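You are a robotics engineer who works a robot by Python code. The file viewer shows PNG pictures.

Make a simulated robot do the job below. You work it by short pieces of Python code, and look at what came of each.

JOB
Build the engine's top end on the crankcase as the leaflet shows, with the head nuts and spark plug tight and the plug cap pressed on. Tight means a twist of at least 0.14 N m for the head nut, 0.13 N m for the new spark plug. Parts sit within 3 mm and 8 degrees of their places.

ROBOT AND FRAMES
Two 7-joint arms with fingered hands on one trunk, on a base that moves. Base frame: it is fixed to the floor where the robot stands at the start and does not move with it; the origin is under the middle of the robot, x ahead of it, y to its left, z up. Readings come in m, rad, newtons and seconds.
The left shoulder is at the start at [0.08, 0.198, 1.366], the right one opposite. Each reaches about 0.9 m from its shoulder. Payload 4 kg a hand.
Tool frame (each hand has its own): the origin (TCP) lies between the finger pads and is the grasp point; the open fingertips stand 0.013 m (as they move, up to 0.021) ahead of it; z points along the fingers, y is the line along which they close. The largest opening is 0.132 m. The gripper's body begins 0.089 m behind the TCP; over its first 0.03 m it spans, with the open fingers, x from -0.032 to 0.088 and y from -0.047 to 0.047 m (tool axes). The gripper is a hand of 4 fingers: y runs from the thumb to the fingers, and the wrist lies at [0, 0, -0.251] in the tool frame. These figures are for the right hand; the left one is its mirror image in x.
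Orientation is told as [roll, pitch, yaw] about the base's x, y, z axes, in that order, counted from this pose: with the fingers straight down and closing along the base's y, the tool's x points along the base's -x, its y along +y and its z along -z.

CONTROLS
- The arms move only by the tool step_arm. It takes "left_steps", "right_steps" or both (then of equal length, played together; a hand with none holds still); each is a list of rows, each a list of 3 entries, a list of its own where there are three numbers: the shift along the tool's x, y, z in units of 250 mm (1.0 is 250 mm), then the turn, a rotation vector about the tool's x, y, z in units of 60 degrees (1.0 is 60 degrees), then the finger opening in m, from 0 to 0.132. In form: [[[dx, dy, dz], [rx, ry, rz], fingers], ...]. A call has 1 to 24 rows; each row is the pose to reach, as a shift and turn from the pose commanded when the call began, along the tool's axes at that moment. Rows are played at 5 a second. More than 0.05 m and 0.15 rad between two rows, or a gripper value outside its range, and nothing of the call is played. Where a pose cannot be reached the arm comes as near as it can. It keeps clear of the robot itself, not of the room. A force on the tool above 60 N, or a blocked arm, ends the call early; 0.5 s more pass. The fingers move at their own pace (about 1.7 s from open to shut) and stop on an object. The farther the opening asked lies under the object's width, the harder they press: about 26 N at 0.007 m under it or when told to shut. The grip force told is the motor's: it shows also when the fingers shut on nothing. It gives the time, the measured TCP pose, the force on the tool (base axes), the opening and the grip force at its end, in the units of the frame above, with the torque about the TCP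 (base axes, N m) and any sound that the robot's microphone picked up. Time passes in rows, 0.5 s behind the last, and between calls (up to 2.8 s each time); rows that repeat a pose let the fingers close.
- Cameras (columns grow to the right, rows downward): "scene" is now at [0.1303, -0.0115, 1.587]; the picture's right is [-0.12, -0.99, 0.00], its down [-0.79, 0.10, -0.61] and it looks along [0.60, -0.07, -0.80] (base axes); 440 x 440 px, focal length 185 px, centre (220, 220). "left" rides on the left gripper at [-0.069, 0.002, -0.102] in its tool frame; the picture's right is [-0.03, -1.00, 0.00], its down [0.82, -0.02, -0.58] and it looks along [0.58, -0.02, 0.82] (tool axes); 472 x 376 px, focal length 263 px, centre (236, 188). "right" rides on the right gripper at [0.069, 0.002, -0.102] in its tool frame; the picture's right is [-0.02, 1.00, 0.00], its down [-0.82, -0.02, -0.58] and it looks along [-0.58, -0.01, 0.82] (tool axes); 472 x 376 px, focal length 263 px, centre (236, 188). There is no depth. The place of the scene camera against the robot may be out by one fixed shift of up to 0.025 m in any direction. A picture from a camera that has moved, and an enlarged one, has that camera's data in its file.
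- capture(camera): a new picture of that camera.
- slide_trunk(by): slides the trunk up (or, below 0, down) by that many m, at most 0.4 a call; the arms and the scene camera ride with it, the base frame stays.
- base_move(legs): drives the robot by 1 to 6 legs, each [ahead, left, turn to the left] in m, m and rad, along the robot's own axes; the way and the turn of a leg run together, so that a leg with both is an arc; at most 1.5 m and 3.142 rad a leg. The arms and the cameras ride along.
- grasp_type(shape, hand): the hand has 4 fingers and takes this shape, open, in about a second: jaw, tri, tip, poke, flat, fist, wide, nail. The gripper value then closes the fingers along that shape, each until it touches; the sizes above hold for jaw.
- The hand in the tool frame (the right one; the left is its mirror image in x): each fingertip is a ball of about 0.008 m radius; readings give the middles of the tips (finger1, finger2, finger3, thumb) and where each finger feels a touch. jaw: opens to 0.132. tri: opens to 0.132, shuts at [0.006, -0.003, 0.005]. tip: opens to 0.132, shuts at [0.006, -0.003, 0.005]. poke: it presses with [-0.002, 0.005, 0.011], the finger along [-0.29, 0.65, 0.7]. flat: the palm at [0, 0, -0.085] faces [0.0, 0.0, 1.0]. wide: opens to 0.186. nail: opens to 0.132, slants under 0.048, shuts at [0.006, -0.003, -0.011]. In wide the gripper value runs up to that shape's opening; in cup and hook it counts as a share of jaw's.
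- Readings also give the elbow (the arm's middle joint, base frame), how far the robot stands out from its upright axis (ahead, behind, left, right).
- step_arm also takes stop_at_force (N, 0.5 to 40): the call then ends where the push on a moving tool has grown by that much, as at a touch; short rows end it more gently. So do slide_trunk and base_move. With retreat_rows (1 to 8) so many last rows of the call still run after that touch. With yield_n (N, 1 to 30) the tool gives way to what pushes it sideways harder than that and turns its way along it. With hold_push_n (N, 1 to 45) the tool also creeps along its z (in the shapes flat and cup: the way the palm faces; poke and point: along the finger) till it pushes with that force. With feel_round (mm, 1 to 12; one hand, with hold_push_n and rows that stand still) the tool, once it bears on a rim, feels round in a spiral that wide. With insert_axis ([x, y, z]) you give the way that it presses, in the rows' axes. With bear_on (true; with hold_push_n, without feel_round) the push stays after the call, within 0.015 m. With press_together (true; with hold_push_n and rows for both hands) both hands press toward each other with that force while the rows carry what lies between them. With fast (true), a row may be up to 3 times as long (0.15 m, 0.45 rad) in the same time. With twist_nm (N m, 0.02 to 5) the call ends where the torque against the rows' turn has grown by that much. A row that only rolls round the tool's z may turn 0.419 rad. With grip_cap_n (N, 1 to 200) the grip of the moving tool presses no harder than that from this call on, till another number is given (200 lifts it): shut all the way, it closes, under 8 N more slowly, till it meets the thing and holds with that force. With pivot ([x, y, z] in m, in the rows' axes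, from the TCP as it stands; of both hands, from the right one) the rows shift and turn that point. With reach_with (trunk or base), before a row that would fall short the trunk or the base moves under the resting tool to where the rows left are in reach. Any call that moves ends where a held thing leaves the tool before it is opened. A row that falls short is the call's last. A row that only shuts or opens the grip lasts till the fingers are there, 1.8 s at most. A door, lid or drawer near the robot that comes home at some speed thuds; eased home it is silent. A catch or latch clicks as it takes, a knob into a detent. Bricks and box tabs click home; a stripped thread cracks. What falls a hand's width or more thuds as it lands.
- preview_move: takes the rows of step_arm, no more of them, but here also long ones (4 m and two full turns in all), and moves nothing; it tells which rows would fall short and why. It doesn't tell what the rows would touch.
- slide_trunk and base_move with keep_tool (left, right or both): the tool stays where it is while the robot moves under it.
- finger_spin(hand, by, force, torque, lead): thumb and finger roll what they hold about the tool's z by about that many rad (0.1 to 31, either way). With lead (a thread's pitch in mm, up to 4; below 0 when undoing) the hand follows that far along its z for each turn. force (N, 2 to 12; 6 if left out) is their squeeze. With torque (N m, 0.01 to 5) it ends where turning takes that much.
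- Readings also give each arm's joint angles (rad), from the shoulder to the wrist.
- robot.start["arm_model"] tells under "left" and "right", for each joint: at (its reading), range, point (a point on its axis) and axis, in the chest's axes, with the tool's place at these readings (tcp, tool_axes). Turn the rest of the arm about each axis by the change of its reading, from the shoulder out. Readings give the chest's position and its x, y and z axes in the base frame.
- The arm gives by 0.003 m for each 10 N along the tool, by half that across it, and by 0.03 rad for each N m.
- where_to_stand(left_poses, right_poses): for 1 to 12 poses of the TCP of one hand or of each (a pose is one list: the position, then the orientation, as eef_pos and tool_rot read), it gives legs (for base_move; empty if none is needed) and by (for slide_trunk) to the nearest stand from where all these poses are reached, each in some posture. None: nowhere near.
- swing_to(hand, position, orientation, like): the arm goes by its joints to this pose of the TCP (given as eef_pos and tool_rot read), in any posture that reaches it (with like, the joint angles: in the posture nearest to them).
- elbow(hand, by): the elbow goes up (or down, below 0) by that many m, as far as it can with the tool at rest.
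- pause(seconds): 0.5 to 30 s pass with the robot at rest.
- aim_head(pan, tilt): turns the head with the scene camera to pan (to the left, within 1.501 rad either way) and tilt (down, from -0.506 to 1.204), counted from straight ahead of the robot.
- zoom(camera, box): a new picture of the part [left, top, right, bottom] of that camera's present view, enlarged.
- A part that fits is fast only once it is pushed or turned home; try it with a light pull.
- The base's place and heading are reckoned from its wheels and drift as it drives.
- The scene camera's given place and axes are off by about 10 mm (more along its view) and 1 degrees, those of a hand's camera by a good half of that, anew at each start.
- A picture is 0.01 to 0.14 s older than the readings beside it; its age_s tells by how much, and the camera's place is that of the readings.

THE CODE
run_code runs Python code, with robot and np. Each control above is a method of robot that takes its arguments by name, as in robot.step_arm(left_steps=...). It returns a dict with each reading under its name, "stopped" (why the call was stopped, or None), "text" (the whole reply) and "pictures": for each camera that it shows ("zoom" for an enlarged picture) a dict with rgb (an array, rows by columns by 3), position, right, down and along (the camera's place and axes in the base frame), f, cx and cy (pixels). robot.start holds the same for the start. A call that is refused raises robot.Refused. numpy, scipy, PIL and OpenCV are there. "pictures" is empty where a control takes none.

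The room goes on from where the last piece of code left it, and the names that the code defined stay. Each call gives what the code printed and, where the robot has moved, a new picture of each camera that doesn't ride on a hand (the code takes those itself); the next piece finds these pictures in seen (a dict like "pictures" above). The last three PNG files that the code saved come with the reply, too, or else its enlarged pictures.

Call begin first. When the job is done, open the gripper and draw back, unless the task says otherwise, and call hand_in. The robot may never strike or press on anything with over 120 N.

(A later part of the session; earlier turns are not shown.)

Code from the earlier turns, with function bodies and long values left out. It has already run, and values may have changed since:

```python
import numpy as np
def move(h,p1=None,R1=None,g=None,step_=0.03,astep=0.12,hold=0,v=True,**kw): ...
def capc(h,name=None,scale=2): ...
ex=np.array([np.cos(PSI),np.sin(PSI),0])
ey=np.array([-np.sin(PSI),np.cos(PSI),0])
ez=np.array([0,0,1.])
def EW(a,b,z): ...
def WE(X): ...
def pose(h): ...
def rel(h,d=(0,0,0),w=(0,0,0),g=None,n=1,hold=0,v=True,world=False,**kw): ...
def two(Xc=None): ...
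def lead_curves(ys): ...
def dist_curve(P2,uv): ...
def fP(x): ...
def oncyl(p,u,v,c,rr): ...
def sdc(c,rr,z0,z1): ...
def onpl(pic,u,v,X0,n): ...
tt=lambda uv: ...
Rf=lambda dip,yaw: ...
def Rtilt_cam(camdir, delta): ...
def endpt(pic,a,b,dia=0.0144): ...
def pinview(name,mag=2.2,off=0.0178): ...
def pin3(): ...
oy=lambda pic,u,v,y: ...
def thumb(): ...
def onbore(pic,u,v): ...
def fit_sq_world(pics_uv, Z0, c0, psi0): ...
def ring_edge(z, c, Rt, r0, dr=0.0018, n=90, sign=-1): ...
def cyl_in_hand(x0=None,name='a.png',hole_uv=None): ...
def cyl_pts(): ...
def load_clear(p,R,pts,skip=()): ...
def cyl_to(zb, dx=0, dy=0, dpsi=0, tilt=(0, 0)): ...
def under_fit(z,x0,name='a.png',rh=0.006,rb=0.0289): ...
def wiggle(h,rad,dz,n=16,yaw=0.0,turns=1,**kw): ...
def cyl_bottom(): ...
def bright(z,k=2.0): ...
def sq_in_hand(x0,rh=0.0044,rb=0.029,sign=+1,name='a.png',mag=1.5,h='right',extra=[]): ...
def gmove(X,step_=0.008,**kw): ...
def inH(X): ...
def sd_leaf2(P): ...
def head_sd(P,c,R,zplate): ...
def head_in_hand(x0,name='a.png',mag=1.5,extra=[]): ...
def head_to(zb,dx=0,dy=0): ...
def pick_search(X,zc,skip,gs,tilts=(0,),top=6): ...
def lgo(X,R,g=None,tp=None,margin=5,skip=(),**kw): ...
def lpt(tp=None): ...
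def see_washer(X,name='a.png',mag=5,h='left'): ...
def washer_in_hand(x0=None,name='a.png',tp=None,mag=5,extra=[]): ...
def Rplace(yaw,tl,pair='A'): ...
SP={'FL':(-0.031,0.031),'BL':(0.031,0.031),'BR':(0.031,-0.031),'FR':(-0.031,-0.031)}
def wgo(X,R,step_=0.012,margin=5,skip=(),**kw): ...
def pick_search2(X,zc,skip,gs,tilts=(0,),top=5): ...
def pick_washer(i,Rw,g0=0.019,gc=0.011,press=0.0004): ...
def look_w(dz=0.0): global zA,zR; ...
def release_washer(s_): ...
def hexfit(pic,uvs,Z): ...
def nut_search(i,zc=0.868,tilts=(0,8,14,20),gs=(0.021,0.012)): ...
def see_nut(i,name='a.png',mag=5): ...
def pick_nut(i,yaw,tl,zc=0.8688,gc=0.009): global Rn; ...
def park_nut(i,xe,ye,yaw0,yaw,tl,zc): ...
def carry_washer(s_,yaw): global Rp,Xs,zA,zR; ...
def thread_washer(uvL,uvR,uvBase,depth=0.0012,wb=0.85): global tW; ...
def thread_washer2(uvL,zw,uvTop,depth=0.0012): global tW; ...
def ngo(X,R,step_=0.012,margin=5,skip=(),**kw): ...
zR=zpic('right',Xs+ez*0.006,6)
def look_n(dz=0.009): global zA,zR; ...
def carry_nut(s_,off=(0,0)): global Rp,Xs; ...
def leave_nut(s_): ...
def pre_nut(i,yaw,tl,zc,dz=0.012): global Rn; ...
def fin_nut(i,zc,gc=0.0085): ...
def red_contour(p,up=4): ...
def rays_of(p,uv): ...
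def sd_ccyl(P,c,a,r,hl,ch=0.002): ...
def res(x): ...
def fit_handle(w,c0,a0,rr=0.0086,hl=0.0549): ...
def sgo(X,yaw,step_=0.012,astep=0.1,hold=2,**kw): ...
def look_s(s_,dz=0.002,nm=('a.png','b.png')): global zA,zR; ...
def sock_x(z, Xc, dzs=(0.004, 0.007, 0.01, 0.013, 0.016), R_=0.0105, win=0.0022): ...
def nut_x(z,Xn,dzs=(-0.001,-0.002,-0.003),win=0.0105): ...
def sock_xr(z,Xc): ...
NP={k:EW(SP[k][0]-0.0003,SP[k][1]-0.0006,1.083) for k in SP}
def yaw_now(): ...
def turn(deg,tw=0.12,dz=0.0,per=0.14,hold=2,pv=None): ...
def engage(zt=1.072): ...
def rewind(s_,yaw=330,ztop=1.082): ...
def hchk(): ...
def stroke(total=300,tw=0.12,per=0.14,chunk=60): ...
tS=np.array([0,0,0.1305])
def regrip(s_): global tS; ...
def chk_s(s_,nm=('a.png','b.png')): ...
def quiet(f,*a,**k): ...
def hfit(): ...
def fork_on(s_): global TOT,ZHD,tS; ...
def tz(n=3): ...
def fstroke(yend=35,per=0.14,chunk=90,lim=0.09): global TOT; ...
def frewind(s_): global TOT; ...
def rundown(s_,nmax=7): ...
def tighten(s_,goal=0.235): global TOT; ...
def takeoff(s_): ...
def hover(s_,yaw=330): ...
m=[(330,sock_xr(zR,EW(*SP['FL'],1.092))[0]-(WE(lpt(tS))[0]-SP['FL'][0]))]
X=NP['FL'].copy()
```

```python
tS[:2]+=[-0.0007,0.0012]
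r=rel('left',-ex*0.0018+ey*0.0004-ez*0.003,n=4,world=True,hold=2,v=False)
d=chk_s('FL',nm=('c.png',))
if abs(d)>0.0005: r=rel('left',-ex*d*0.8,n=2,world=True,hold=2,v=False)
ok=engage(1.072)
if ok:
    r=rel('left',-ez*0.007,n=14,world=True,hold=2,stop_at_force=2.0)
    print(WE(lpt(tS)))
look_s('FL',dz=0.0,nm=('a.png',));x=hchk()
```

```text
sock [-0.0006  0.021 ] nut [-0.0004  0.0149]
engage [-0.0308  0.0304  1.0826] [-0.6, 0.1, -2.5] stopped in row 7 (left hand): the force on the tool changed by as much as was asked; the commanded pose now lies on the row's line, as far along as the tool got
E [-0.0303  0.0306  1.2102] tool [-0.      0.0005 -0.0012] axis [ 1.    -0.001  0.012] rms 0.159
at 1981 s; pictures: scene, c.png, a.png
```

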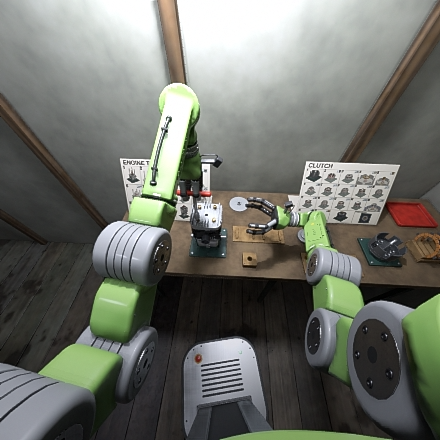

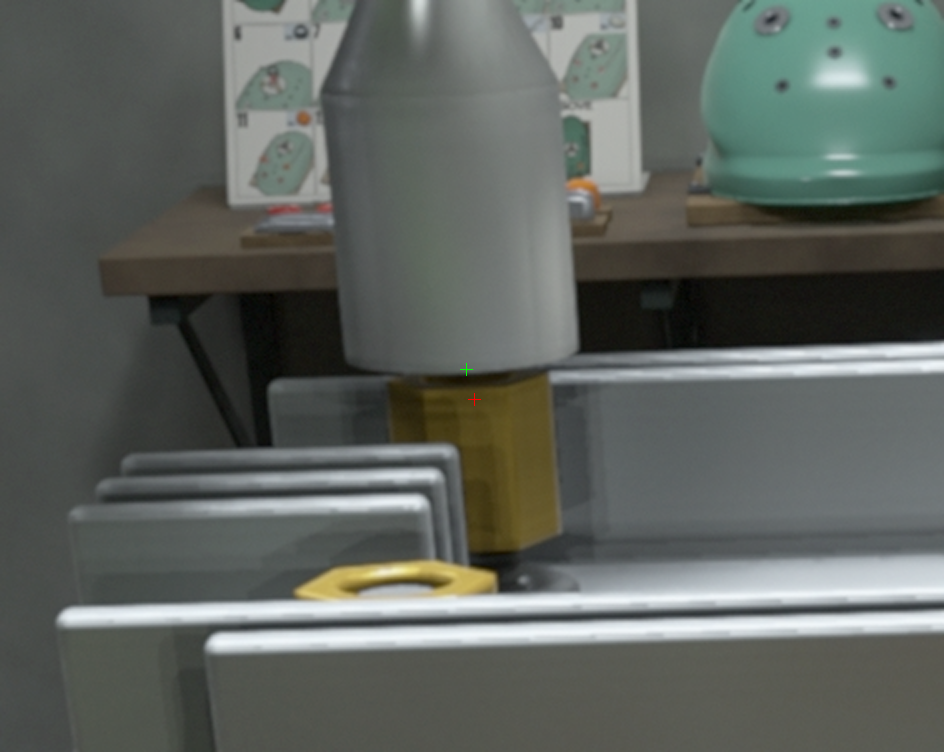

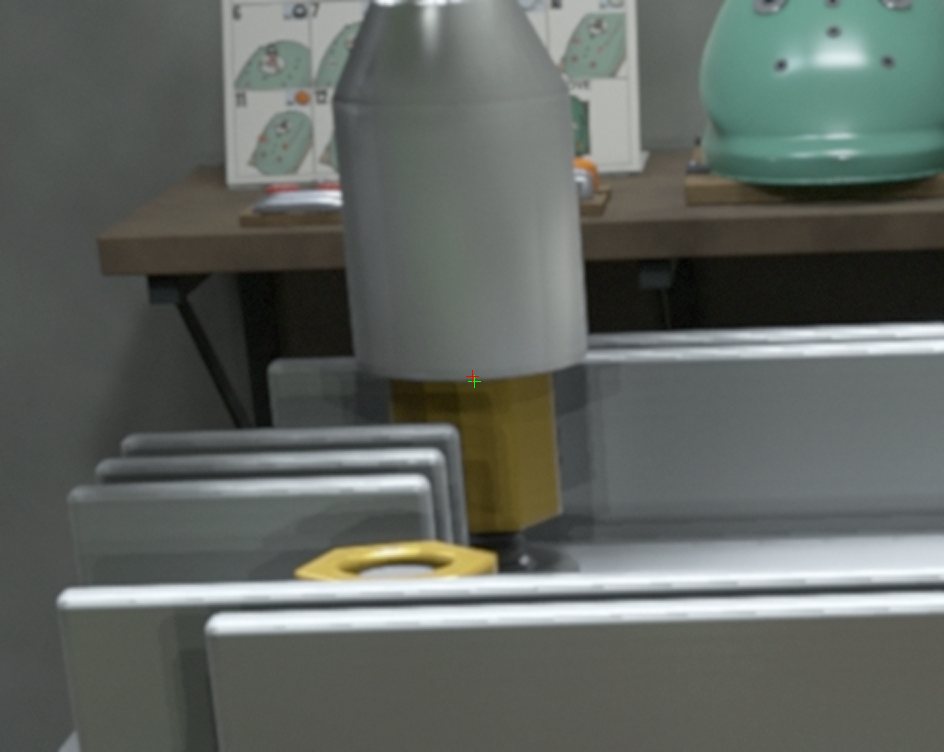

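```python
r=rel('left',ez*0.0008,n=1,world=True,hold=1,v=False)
r=turn(-4,tw=None,per=0.03)
ok=engage(1.072)
if ok:
    r=rel('left',-ez*0.007,n=14,world=True,hold=2,stop_at_force=2.0)
    print(WE(lpt(tS)))
look_s('FL',dz=0.0,nm=('a.png',));x=hchk()
```

```text
yaw 274.0 sock [-0.0315  0.0306  1.0838] T [0.01, -0.01, 0.0] F [0.39, 0.01, -1.72] q7 1.496 w 0.0155  []
engage [-0.0319  0.0306  1.0719] [-0.11, -0.24, -1.62] 
left est [0.5984 0.0308 1.1903] rpy [ 0.     0.001 -1.691] F [-0.2, -0.4, -1.1] T [-0.03, 0.0, 0.0] w 0.0162 gf 12.1 q [-0.333, 0.394, 1.48, 0.178, 1.246, -2.806, 1.459]
  | left_mean force: [0.0, 0.09, -1.58]
  | left_touch: [[-0.0173, 0.0086, 0.0033], [0.0181, 0.0084, 0.003], [0.0174, -0.0081, 0.0032], [-0.018, -0.0075, 0.0026]]
  | right_mean force: [0.42, -0.13, -0.2]
  | stops so far: 3, the hardest at 115 N
[-0.0318  0.0307  1.0648]
E [-0.031   0.0312  1.1917] tool [ 0.0001  0.0005 -0.0012] axis [ 1.    -0.001  0.021] rms 0.164
at 1990 s; pictures: scene, a.png
```

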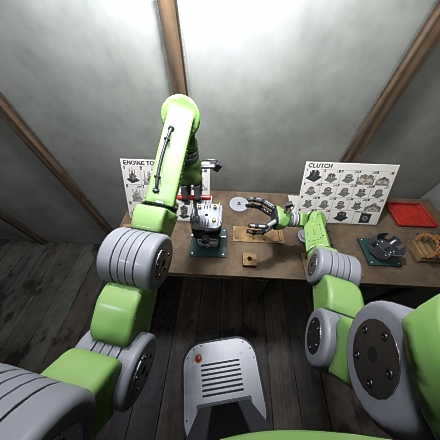

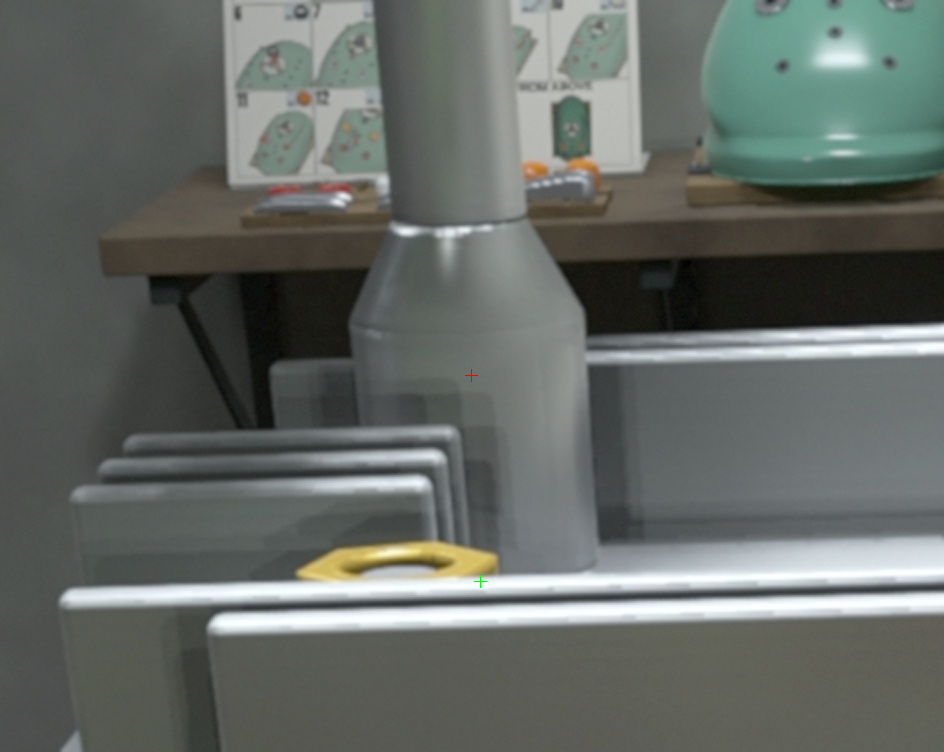

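```python
ZHD=1.1912
def fork_on(s_):
    global tS,TOT
    r=rel('left',g=0.022,hold=4,v=False)
    x,ht,da=hfit();tS=np.array([0,0,0.1305]);print('handle',np.round(WE(x[:3]),4),round(da,1))
    r=move('left',np.array([NP[s_][0],NP[s_][1],ZHD+0.004]),Rplace(yaw_now(),0),step_=0.001,hold=2,v=False);TOT=0
def frewind(s_):
    global TOT
    x,ht,da=hfit();r=rel('left',w=[0,0,np.radians(da)],n=3,g=0.036,hold=3,v=False);TOT+=da
    y0=yaw_now();X=np.array([NP[s_][0],NP[s_][1],ZHD+0.004])
    r=move('left',X+ez*0.023,Rplace(y0,0),step_=0.008,v=False,stop_at_force=4)
    if r['stopped'] or 'out of reach' in r['text']: raise RuntimeError(r['text'])
    r=move('left',X+ez*0.023,Rplace(y0+90,0),astep=0.145,v=False)
    r=move('left',X+ez*0.023,Rplace(y0+180,0),astep=0.145,v=False,hold=2)
    x,ht,da=hfit();print('  rewound',np.round(ht,4),round(da,1))
    if abs(ht[1])>0.004 or abs(ht[0])>0.006 or abs(da)>8 or abs(ht[2]-0.028)>0.007: raise RuntimeError('handle not as expected')
    r=move('left',X,Rplace(y0+180-da,0),step_=0.005,v=False,stop_at_force=4)
    if r['stopped']: raise RuntimeError(r['stopped'])
    r=rel('left',g=0.022,hold=2,v=False)
NP['FL']=EW(-0.0313,0.0308,1.083)
fork_on('FL')
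print(rundown('FL',4),TOT)
look_s('FL',dz=0.0,nm=('a.png',))
```

```text
handle [-0.0311  0.0311  1.1923] 0.1
 tot 90 yaw 184 T [-0.01, 0.0, 0.04] F [-0.43, 0.51, 0.24] 
 tot 180 yaw 94 T [0.01, 0.0, 0.02] F [-0.02, 0.13, 0.0] 
 tot 239 yaw 35 T [0.0, -0.02, 0.04] F [0.13, 0.19, -0.36] 
  rewound [-0.0005 -0.      0.0288] -0.2
 tot 320 yaw 134 T [0.0, 0.01, 0.04] F [-0.04, 0.11, -0.28] 
 tot 410 yaw 44 T [-0.01, 0.01, 0.02] F [0.02, 0.19, 0.1] 
 tot 419 yaw 35 T [-0.01, 0.02, 0.03] F [-0.02, 0.33, -0.09] 
  rewound [-0.0003  0.0013  0.0279] -0.2
 tot 501 yaw 133 T [-0.03, 0.0, 0.02] F [0.45, -0.22, -0.02] 
 tot 591 yaw 43 T [-0.03, 0.03, 0.01] F [-0.09, -0.27, -0.03] 
 tot 599 yaw 35 T [-0.01, 0.01, -0.01] F [-0.23, -0.35, 0.05] 
  rewound [0.0019 0.0007 0.0301] -0.2
 tot 681 yaw 133 T [-0.01, -0.02, 0.01] F [0.62, 0.16, 0.29] 
 tot 771 yaw 43 T [0.0, 0.0, -0.01] F [0.49, -0.01, 0.19] 
 tot 779 yaw 35 T [0.0, -0.01, 0.02] F [0.19, -0.21, -0.07] 
  rewound [0.0018 0.0001 0.0291] -0.2
False 771.9943979981559
at 2067 s; pictures: scene, a.png
```

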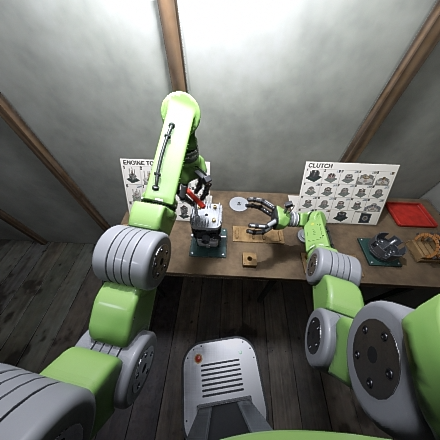

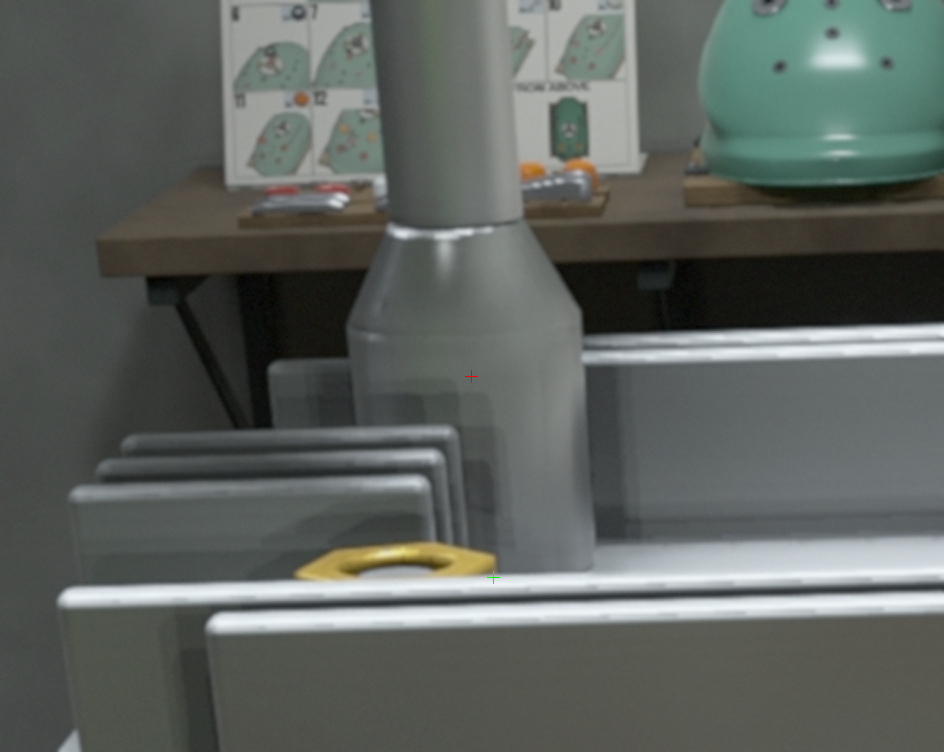

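```python
def tighten(s_,goal=0.225):
    global TOT
    for k in range(20):
        if yaw_now()<45: frewind(s_)
        y0=yaw_now();r=quiet(turn,15,0.15,per=0.045);TOT+=y0-yaw_now();t=tz(4)
        print(' tot',round(TOT),'yaw',round(yaw_now()),'Tz',round(t,3),r['left_wrist_torque'],r['stopped'] or '',[l for l in r['text'].split('\n') if not l.startswith(('time','left_','right_','trunk','robot x','stands','chest','head','stops so','left joints'))])
        if t>=goal: return t
if rundown('FL',5): print(tighten('FL'))
print(TOT)
capc('left','a.png');
```

```text
tot 862 yaw 132 T [0.0, 0.0, 0.01] F [-0.13, 0.34, -0.15] 
 tot 952 yaw 42 T [-0.03, 0.04, -0.02] F [0.05, -0.25, -0.27] 
 tot 959 yaw 35 T [0.0, 0.0, 0.03] F [0.34, 0.05, -0.07] 
  rewound [0.001  0.0001 0.0285] -0.5
 tot 1042 yaw 133 T [-0.01, -0.02, -0.04] F [-0.16, -0.45, 0.22] 
 tot 1132 yaw 43 T [-0.01, 0.01, 0.02] F [0.32, -0.74, 0.18] 
 tot 1140 yaw 35 T [-0.01, -0.02, 0.04] F [0.41, -0.26, 0.27] 
  rewound [0.0011 0.0003 0.0282] -0.3
 tot 1177 yaw 178 T [0.0, 0.02, 0.02] F [0.26, -0.29, -0.14] 
 tot 1222 yaw 133 T [-0.01, 0.0, 0.0] F [-0.11, -0.37, 0.0] 
 tot 1267 yaw 88 T [0.0, 0.0, 0.04] F [0.53, -0.16, 0.17] 
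 tot 1312 yaw 43 T [0.01, 0.01, 0.03] F [0.32, -0.24, -0.27] 
 tot 1320 yaw 35 T [-0.01, -0.01, 0.01] F [0.49, -0.14, 0.23] 
  rewound [-0.0002 -0.0002  0.0284] -0.8
 tot 1357 yaw 179 T [-0.02, -0.03, 0.02] F [0.27, -0.17, 0.18] 
 tot 1402 yaw 134 T [0.03, 0.02, 0.08] F [-0.48, -0.06, 0.34] 
 tot 1447 yaw 89 T [0.0, 0.01, 0.13] F [0.7, 0.05, -0.89] 
 tot 1462 yaw 74 Tz 0.172 [0.03, 0.0, 0.16]  []
 tot 1477 yaw 59 Tz 0.198 [-0.05, -0.06, 0.14]  []
 tot 1492 yaw 44 Tz 0.238 [0.04, -0.03, 0.26]  []
0.2375
1491.6946390567487
at 2146 s; pictures: scene, a.png
```

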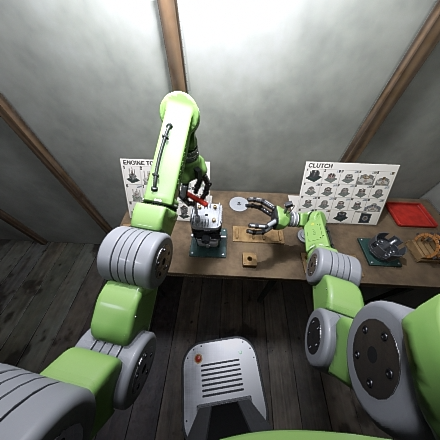

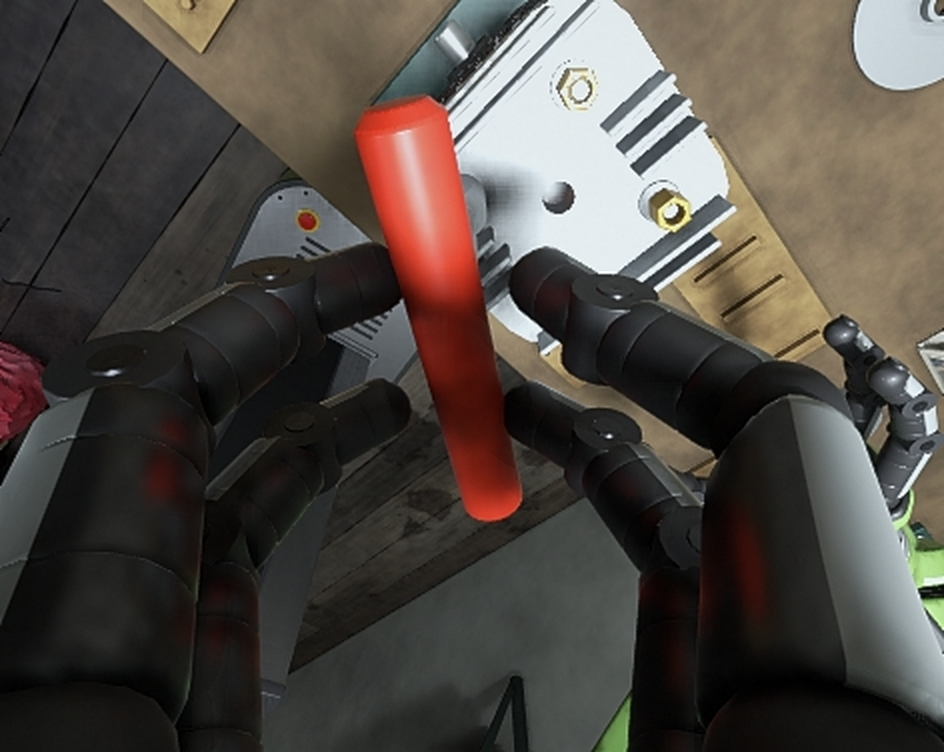

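```python
def regrip(s_):
    global tS
    x,ht,da=hfit()
    r=move('left',np.array([NP[s_][0],NP[s_][1],ZHD+0.0038]),Rplace(yaw_now()-da,0),step_=0.001,astep=0.03,hold=2,v=False)
    r=rel('left',g=0.015,hold=4,grip_cap_n=6,v=False)
    r=rel('left',g=0.009,hold=3,grip_cap_n=16,v=False);print(r['left_touch'],r['left_gripper_width'],r['left_wrist_torque'],r['left_mean force'])
    x=hchk();p,R=pose('left');t=R.T@(NP[s_]-p)
    tS=np.array([t[0],t[1],0.1304]);print('tS',np.round(tS,4))
takeoff('FL')
d=hover('BR',329);x=hchk()
```

```text
[[-0.0176, 0.0093, 0.005], [0.0183, 0.009, 0.0051], [0.0188, -0.009, 0.0056], [-0.018, -0.0092, 0.0046]] 0.017 [0.0, 0.0, 0.05] [-0.19, 0.05, -0.28]
E [-0.032   0.0315  1.1914] tool [-0.0003  0.0006  0.0038] axis [ 1.   -0.01  0.02] rms 0.16
tS [-0.0001 -0.0006  0.1304]
tz 0.01
yaw 59.9 sock [-0.0312  0.0306  1.0649] T [-0.02, -0.03, 0.03] F [-0.07, 0.06, -0.1] q7 -2.281 w 0.017  []
[-0.0306  0.0305  1.0748] None [0.49, -0.15, -1.22]
[-0.0308  0.0303  1.0927] None [-0.03, -0.05, -1.18]
sock [ 0.0015 -0.      1.0971] q [-0.386, 0.716, 1.29, 0.014, 1.152, -2.707, 0.038] None 1.404
sock [ 0.0298 -0.0314  1.0958] q [-0.426, 0.92, 1.025, 0.014, 1.03, -2.557, 2.295] [0.07, -0.29, -1.82] 1.405
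sock [ 0.0308 -0.0312  1.0876] q [-0.426, 0.894, 1.028, 0.031, 1.018, -2.541, 2.279] [0.19, -0.05, -1.8] 1.405
sock [-0.0011  0.0211] nut [-0.0018  0.0175]
E [ 0.031  -0.0306  1.2131] tool [-0.0001  0.0005  0.0048] axis [ 1.    -0.002  0.019] rms 0.146
at 2168 s; pictures: scene, c.png, a.png, b.png
```

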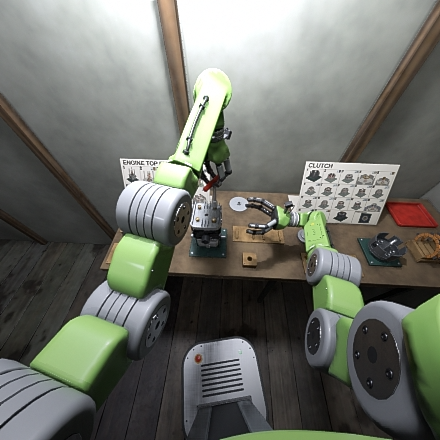

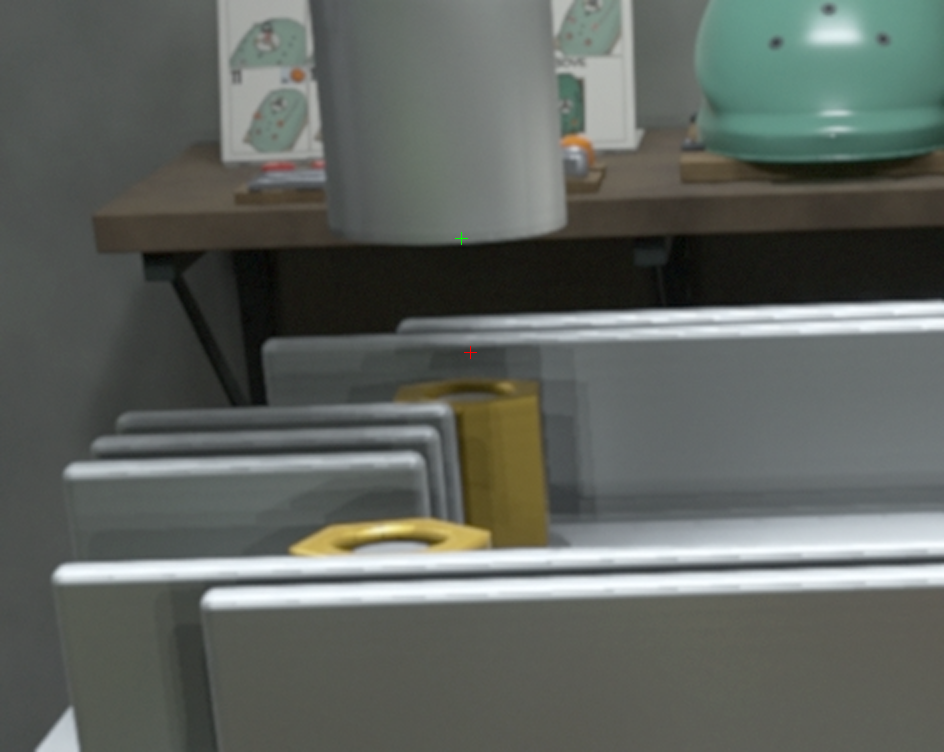

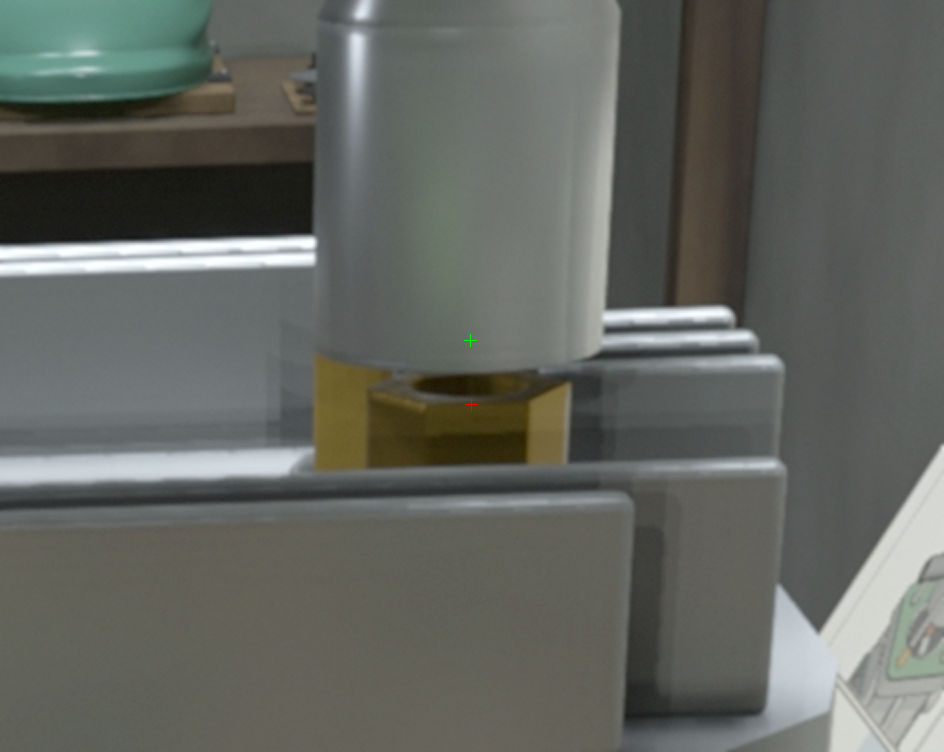

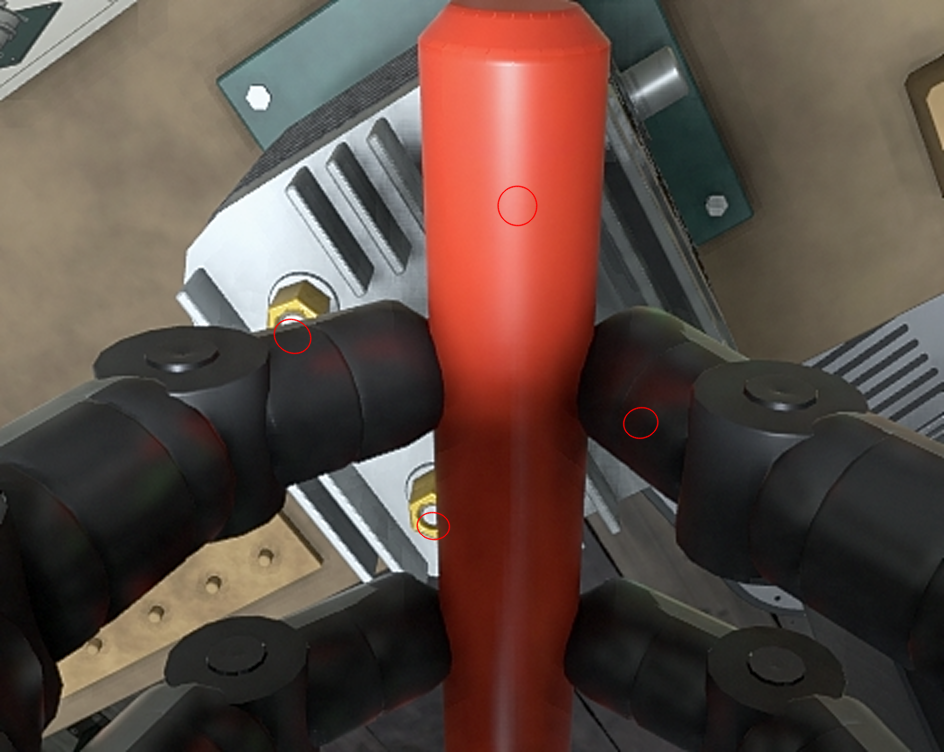

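```python
tS[:2]+=[0.001,0.0003]
r=rel('left',ex*0.0008-ey*0.0007-ez*0.0015,n=3,world=True,hold=2,v=False)
ok=engage(1.072)
if ok:
    r=rel('left',-ez*0.007,n=14,world=True,hold=2,stop_at_force=2.0)
    print(WE(lpt(tS)))
look_s('BR',dz=0.0,nm=('a.png',));x=hchk()
```

```text
engage [ 0.0304 -0.031   1.072 ] [-0.54, 0.45, -1.29] 
left est [ 0.6485 -0.0423  1.1953] rpy [ 0.001  0.001 -0.733] F [-0.1, -1.1, -0.8] T [0.01, 0.03, -0.02] w 0.0164 gf 16.2 q [-0.426, 0.845, 1.016, 0.072, 0.983, -2.498, 2.246]
  | left_mean force: [-0.41, 0.18, -1.23]
  | left_touch: [[-0.018, 0.0089, 0.0047], [0.0183, 0.009, 0.0051], [0.0182, -0.0088, 0.0049], [-0.0176, -0.0095, 0.0051]]
  | right_mean force: [0.42, -0.05, 0.15]
  | stops so far: 3, the hardest at 115 N
[ 0.0304 -0.0309  1.0649]
E [ 0.0318 -0.0308  1.191 ] tool [-0.0003  0.0005  0.0045] axis [ 1.    -0.002  0.02 ] rms 0.167
at 2176 s; pictures: scene, a.png
```

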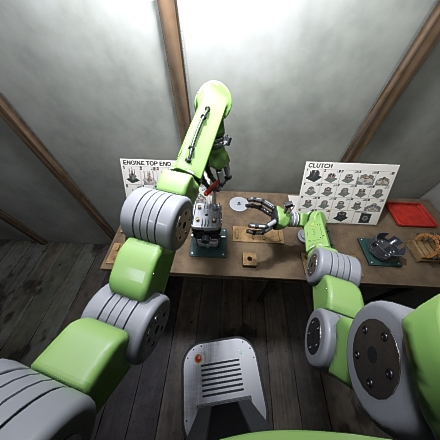

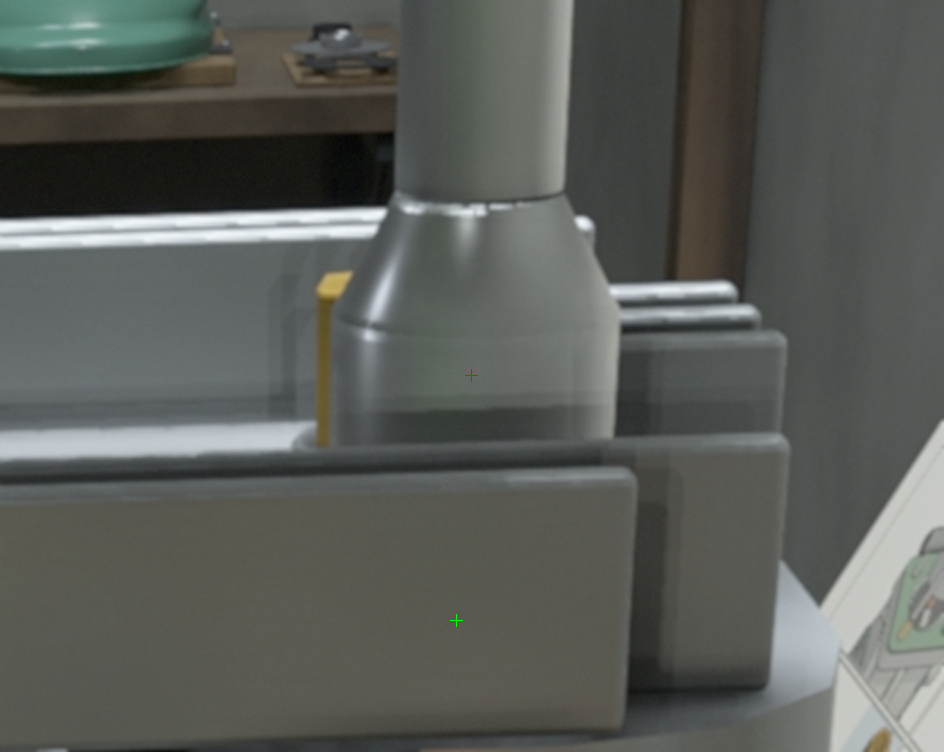

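```python
NP['BR']=EW(0.0307,-0.031,1.083)
fork_on('BR')
print(rundown('BR',5),TOT)
capc('left','a.png');
```

```text
handle [ 0.0316 -0.031   1.1921] 0.0
 tot 90 yaw 239 T [0.02, 0.03, 0.02] F [-0.2, -0.49, 0.12] 
 tot 180 yaw 149 T [0.01, -0.03, 0.02] F [-0.03, -0.27, -0.21] 
 tot 270 yaw 59 T [-0.01, 0.01, 0.04] F [-0.27, 0.39, 0.48] 
 tot 294 yaw 35 T [0.05, 0.02, -0.01] F [-0.44, 0.6, -0.04] 
  rewound [ 0.0008 -0.0001  0.0292] -0.7
 tot 383 yaw 127 T [0.02, -0.02, 0.03] F [-0.12, 0.04, -0.13] 
 tot 473 yaw 37 T [0.03, 0.04, 0.0] F [0.33, 0.04, -0.32] 
 tot 475 yaw 35 T [-0.03, 0.02, -0.01] F [-0.23, 0.1, -0.32] 
  rewound [0.0017 0.0002 0.0293] -0.7
 tot 558 yaw 133 T [-0.02, 0.02, 0.04] F [-0.18, 0.25, 0.03] 
 tot 648 yaw 43 T [0.0, 0.0, 0.02] F [-0.38, 0.18, -0.09] 
 tot 655 yaw 35 T [0.01, 0.0, 0.03] F [0.1, 0.28, 0.25] 
  rewound [0.0024 0.0015 0.0288] -1.0
 tot 738 yaw 134 T [-0.02, -0.02, 0.05] F [0.01, -0.2, -0.08] 
 tot 828 yaw 43 T [0.0, 0.0, 0.03] F [-0.16, 0.07, 0.27] 
 tot 836 yaw 35 T [0.0, 0.02, 0.02] F [-0.04, 0.19, 0.2] 
  rewound [0.0005 0.0011 0.0282] -0.5
 tot 919 yaw 133 T [0.02, 0.05, 0.05] F [-0.14, 0.35, 0.05] 
 tot 1008 yaw 43 T [0.01, 0.02, -0.01] F [0.04, 0.65, -0.31] 
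 tot 1017 yaw 35 T [-0.01, -0.01, 0.02] F [-0.49, -0.2, 0.43] 
  rewound [ 0.0017 -0.0002  0.0304] -0.2
False 1008.5307569401408
at 2273 s; pictures: scene, a.png
```

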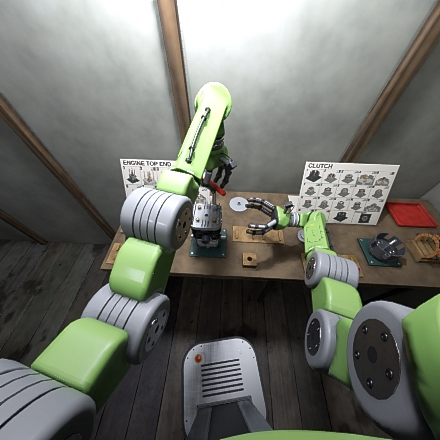

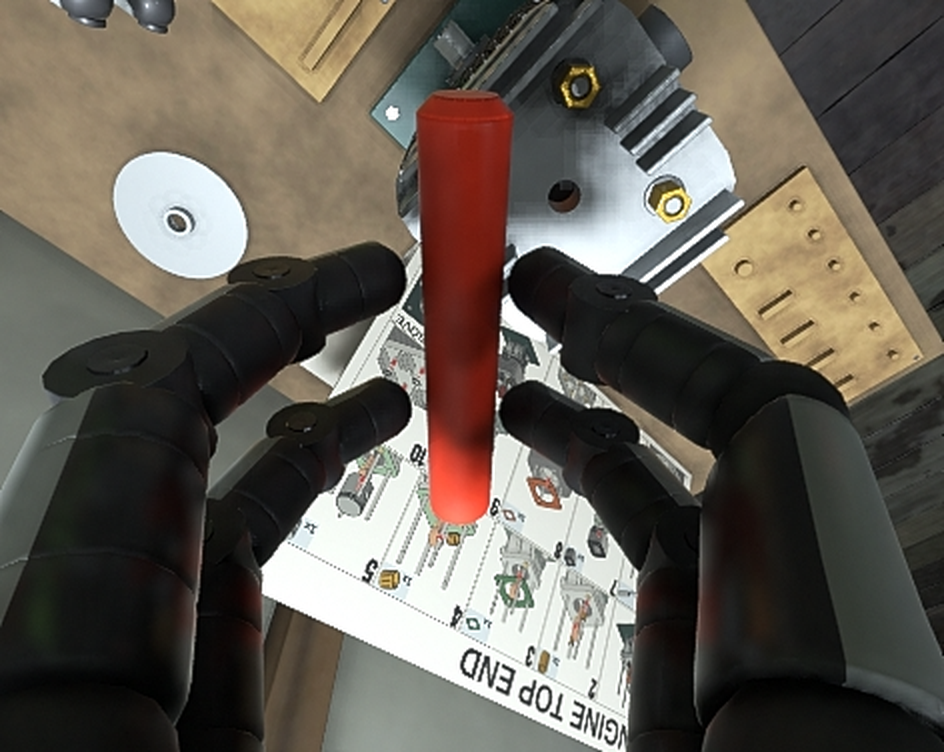

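```python
if rundown('BR',4): print(tighten('BR'))
print(TOT)
capc('left','a.png');
```

```text
tot 1054 yaw 178 T [0.01, -0.04, 0.01] F [-0.33, 0.35, -0.06] 
 tot 1099 yaw 133 T [-0.01, 0.01, 0.07] F [-0.2, -0.21, 0.31] 
 tot 1144 yaw 88 T [-0.01, 0.0, 0.06] F [-0.3, 0.37, -0.26] 
 tot 1189 yaw 43 T [0.03, 0.02, 0.02] F [0.07, 0.02, -0.01] 
 tot 1197 yaw 35 T [0.0, 0.03, 0.06] F [-0.01, 0.23, 0.22] 
  rewound [0.0022 0.0004 0.0302] -0.4
 tot 1234 yaw 178 T [0.02, 0.02, 0.0] F [0.52, -0.18, 0.1] 
 tot 1279 yaw 133 T [0.01, 0.04, 0.05] F [-0.09, -0.31, -0.62] 
 tot 1324 yaw 88 T [-0.02, 0.0, 0.04] F [-0.32, -0.26, -0.07] 
 tot 1369 yaw 43 T [0.01, 0.02, 0.05] F [-0.28, 0.1, 0.2] 
 tot 1377 yaw 35 T [0.0, -0.04, 0.06] F [-0.35, -0.07, -0.25] 
  rewound [ 0.0003 -0.0002  0.0295] -1.3
 tot 1412 yaw 181 T [0.02, -0.04, 0.1] F [0.5, 0.65, -0.07] 
 tot 1427 yaw 166 Tz 0.132 [-0.02, -0.05, 0.18]  []
 tot 1442 yaw 151 Tz 0.165 [-0.01, 0.0, 0.19]  []
 tot 1457 yaw 136 Tz 0.188 [0.04, 0.04, 0.23]  []
 tot 1472 yaw 121 Tz 0.212 [0.02, 0.0, 0.21]  []
 tot 1487 yaw 106 Tz 0.26 [0.0, 0.0, 0.27]  []
0.26
1487.0411075333761
at 2342 s; pictures: scene, a.png
```

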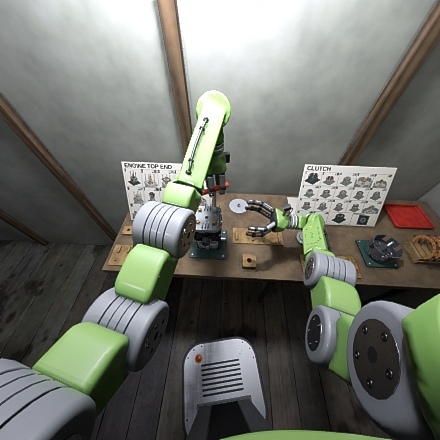

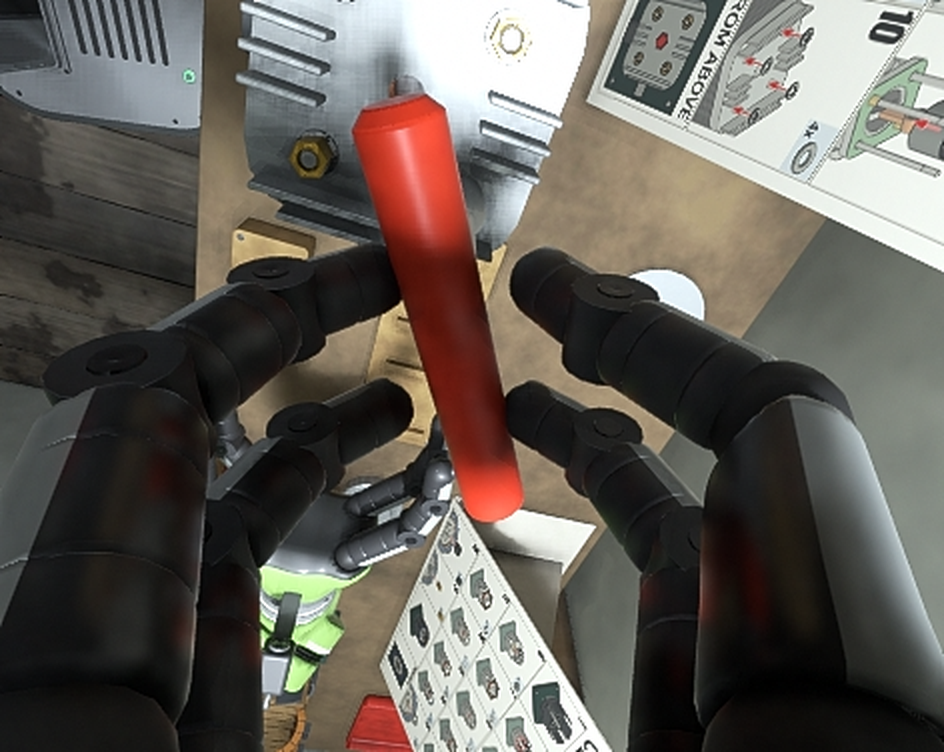

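```python
takeoff('BR')
X=NP['FR'].copy();X[2]=1.0785
sgo(EW(0,-0.031,1.095),200,astep=0.145,hold=0)
sgo(X+ez*0.012,280.5,astep=0.145)
sgo(X+ez*0.006,280.5,step_=0.002)
d=chk_s('FR');x=hchk()
```

```text
[[-0.019, 0.0088, 0.0057], [0.0183, 0.0079, 0.0047], [0.0193, -0.0091, 0.005], [-0.0179, -0.0082, 0.0051]] 0.018 [0.06, 0.02, -0.01] [0.2, -0.01, -0.19]
E [ 0.031  -0.0318  1.19  ] tool [0.0008 0.0004 0.0049] axis [ 1.    -0.021  0.031] rms 0.139
tS [-0.0001  0.0002  0.1304]
tz -0.01
yaw 122.3 sock [ 0.0307 -0.0309  1.0645] T [0.02, -0.04, -0.01] F [0.02, 0.13, 0.2] q7 -1.283 w 0.0181  []
[ 0.0306 -0.0309  1.0748] None [0.22, 0.17, -1.66]
[ 0.0308 -0.0307  1.0929] None [-0.06, -0.23, -1.52]
sock [-0.0004 -0.0311  1.0956] q [-0.438, 0.7, 1.222, 0.106, 1.178, -2.731, 0.204] None 1.414
sock [-0.0309 -0.0311  1.0901] q [-0.454, 0.564, 1.452, 0.019, 1.206, -2.765, 1.656] [-0.53, 0.12, -1.5] 1.406
sock [-0.0306 -0.0309  1.0845] q [-0.454, 0.553, 1.429, 0.068, 1.257, -2.819, 1.705] [0.51, 0.25, -1.88] 1.402
sock [-0.0007  0.0211] nut [0.0081 0.0047]
E [-0.0309 -0.0303  1.2098] tool [0.0007 0.0004 0.0055] axis [ 1.    -0.021  0.022] rms 0.155
at 2360 s; pictures: scene, c.png, a.png, b.png
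```

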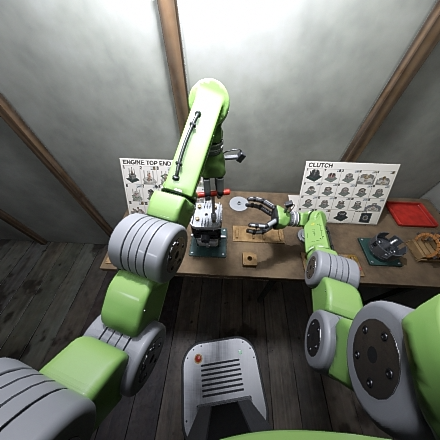

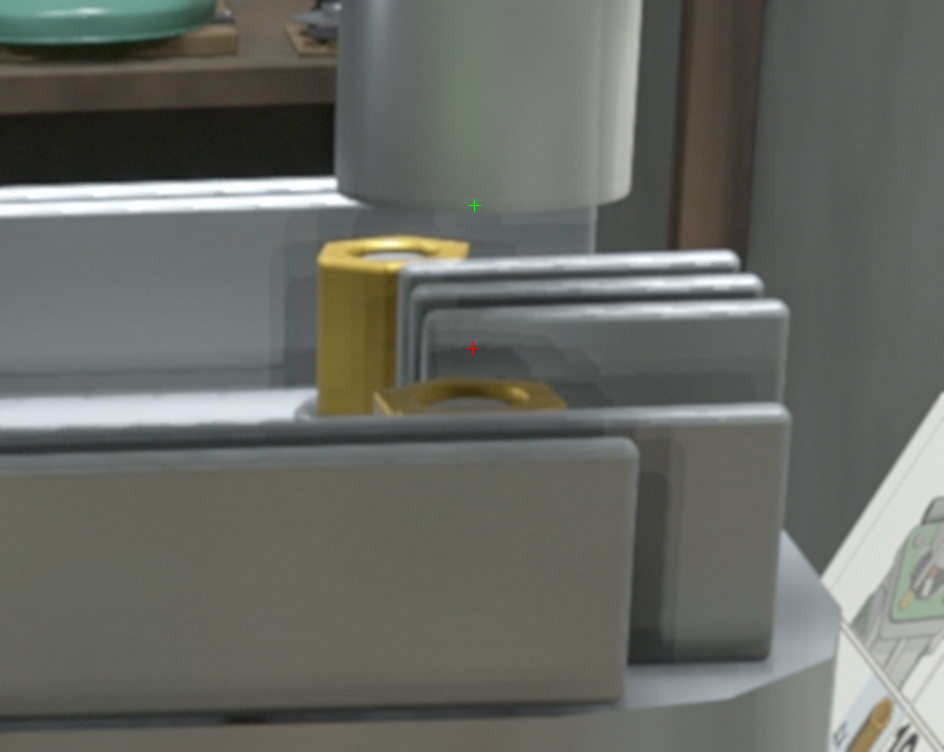

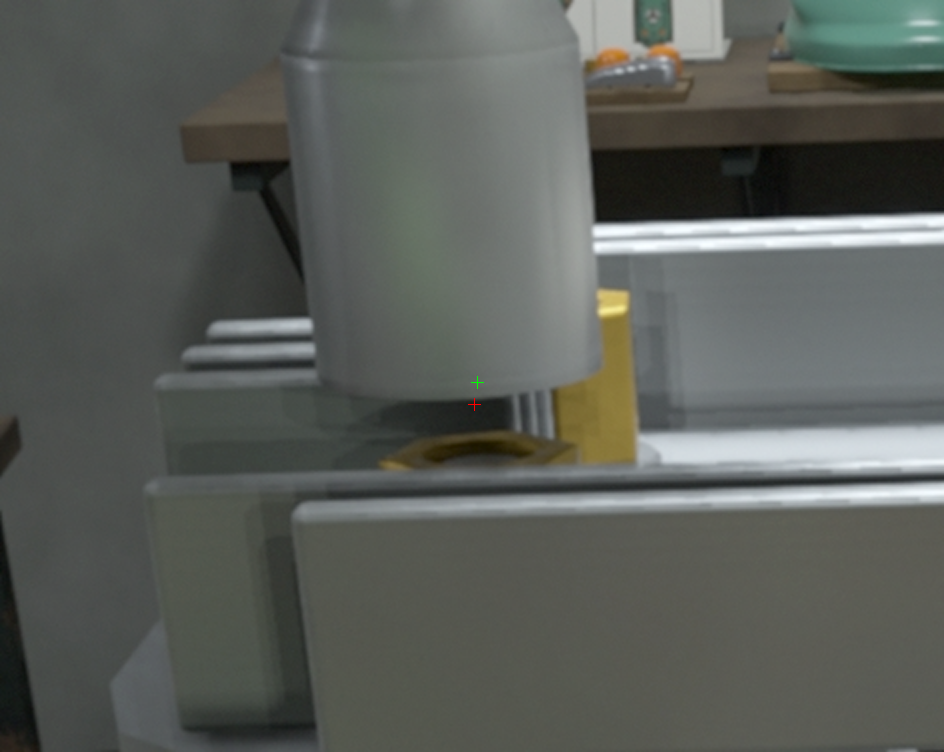

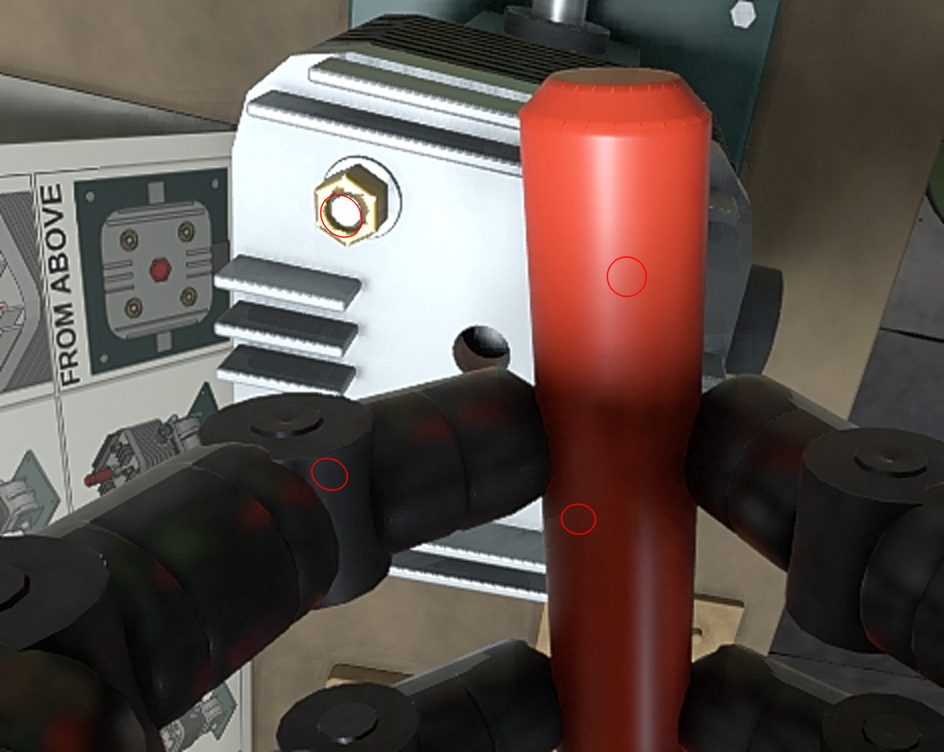

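```python
tS[:2]+=[-0.0003,-0.0011]
r=rel('left',ex*0.001+ey*0.0003-ez*0.003,n=4,world=True,hold=2,v=False)
ok=engage(1.069)
def probe(n=6,d=1.5,lim=0.18):
    y0=yaw_now()
    for k in range(n):
        r=quiet(turn,d,None,per=0.015);t=tz(3);x,ht,da=hfit();print(' hand',round(y0-yaw_now(),1),'handle',round(y0-yaw_now()+da,1),'Tz',round(t,3))
        if t>lim: break
    return y0-yaw_now()
if ok: moved=probe(8)
look_s('FR',dz=0.0,nm=('a.png',))
```

```text
engage [-0.0313 -0.0319  1.0688] [-0.1, 0.04, -1.4] 
 hand 1.4 handle -0.0 Tz 0.013
 hand 2.8 handle 0.9 Tz 0.107
 hand 4.4 handle 1.8 Tz 0.18
at 2373 s; pictures: scene, a.png
```

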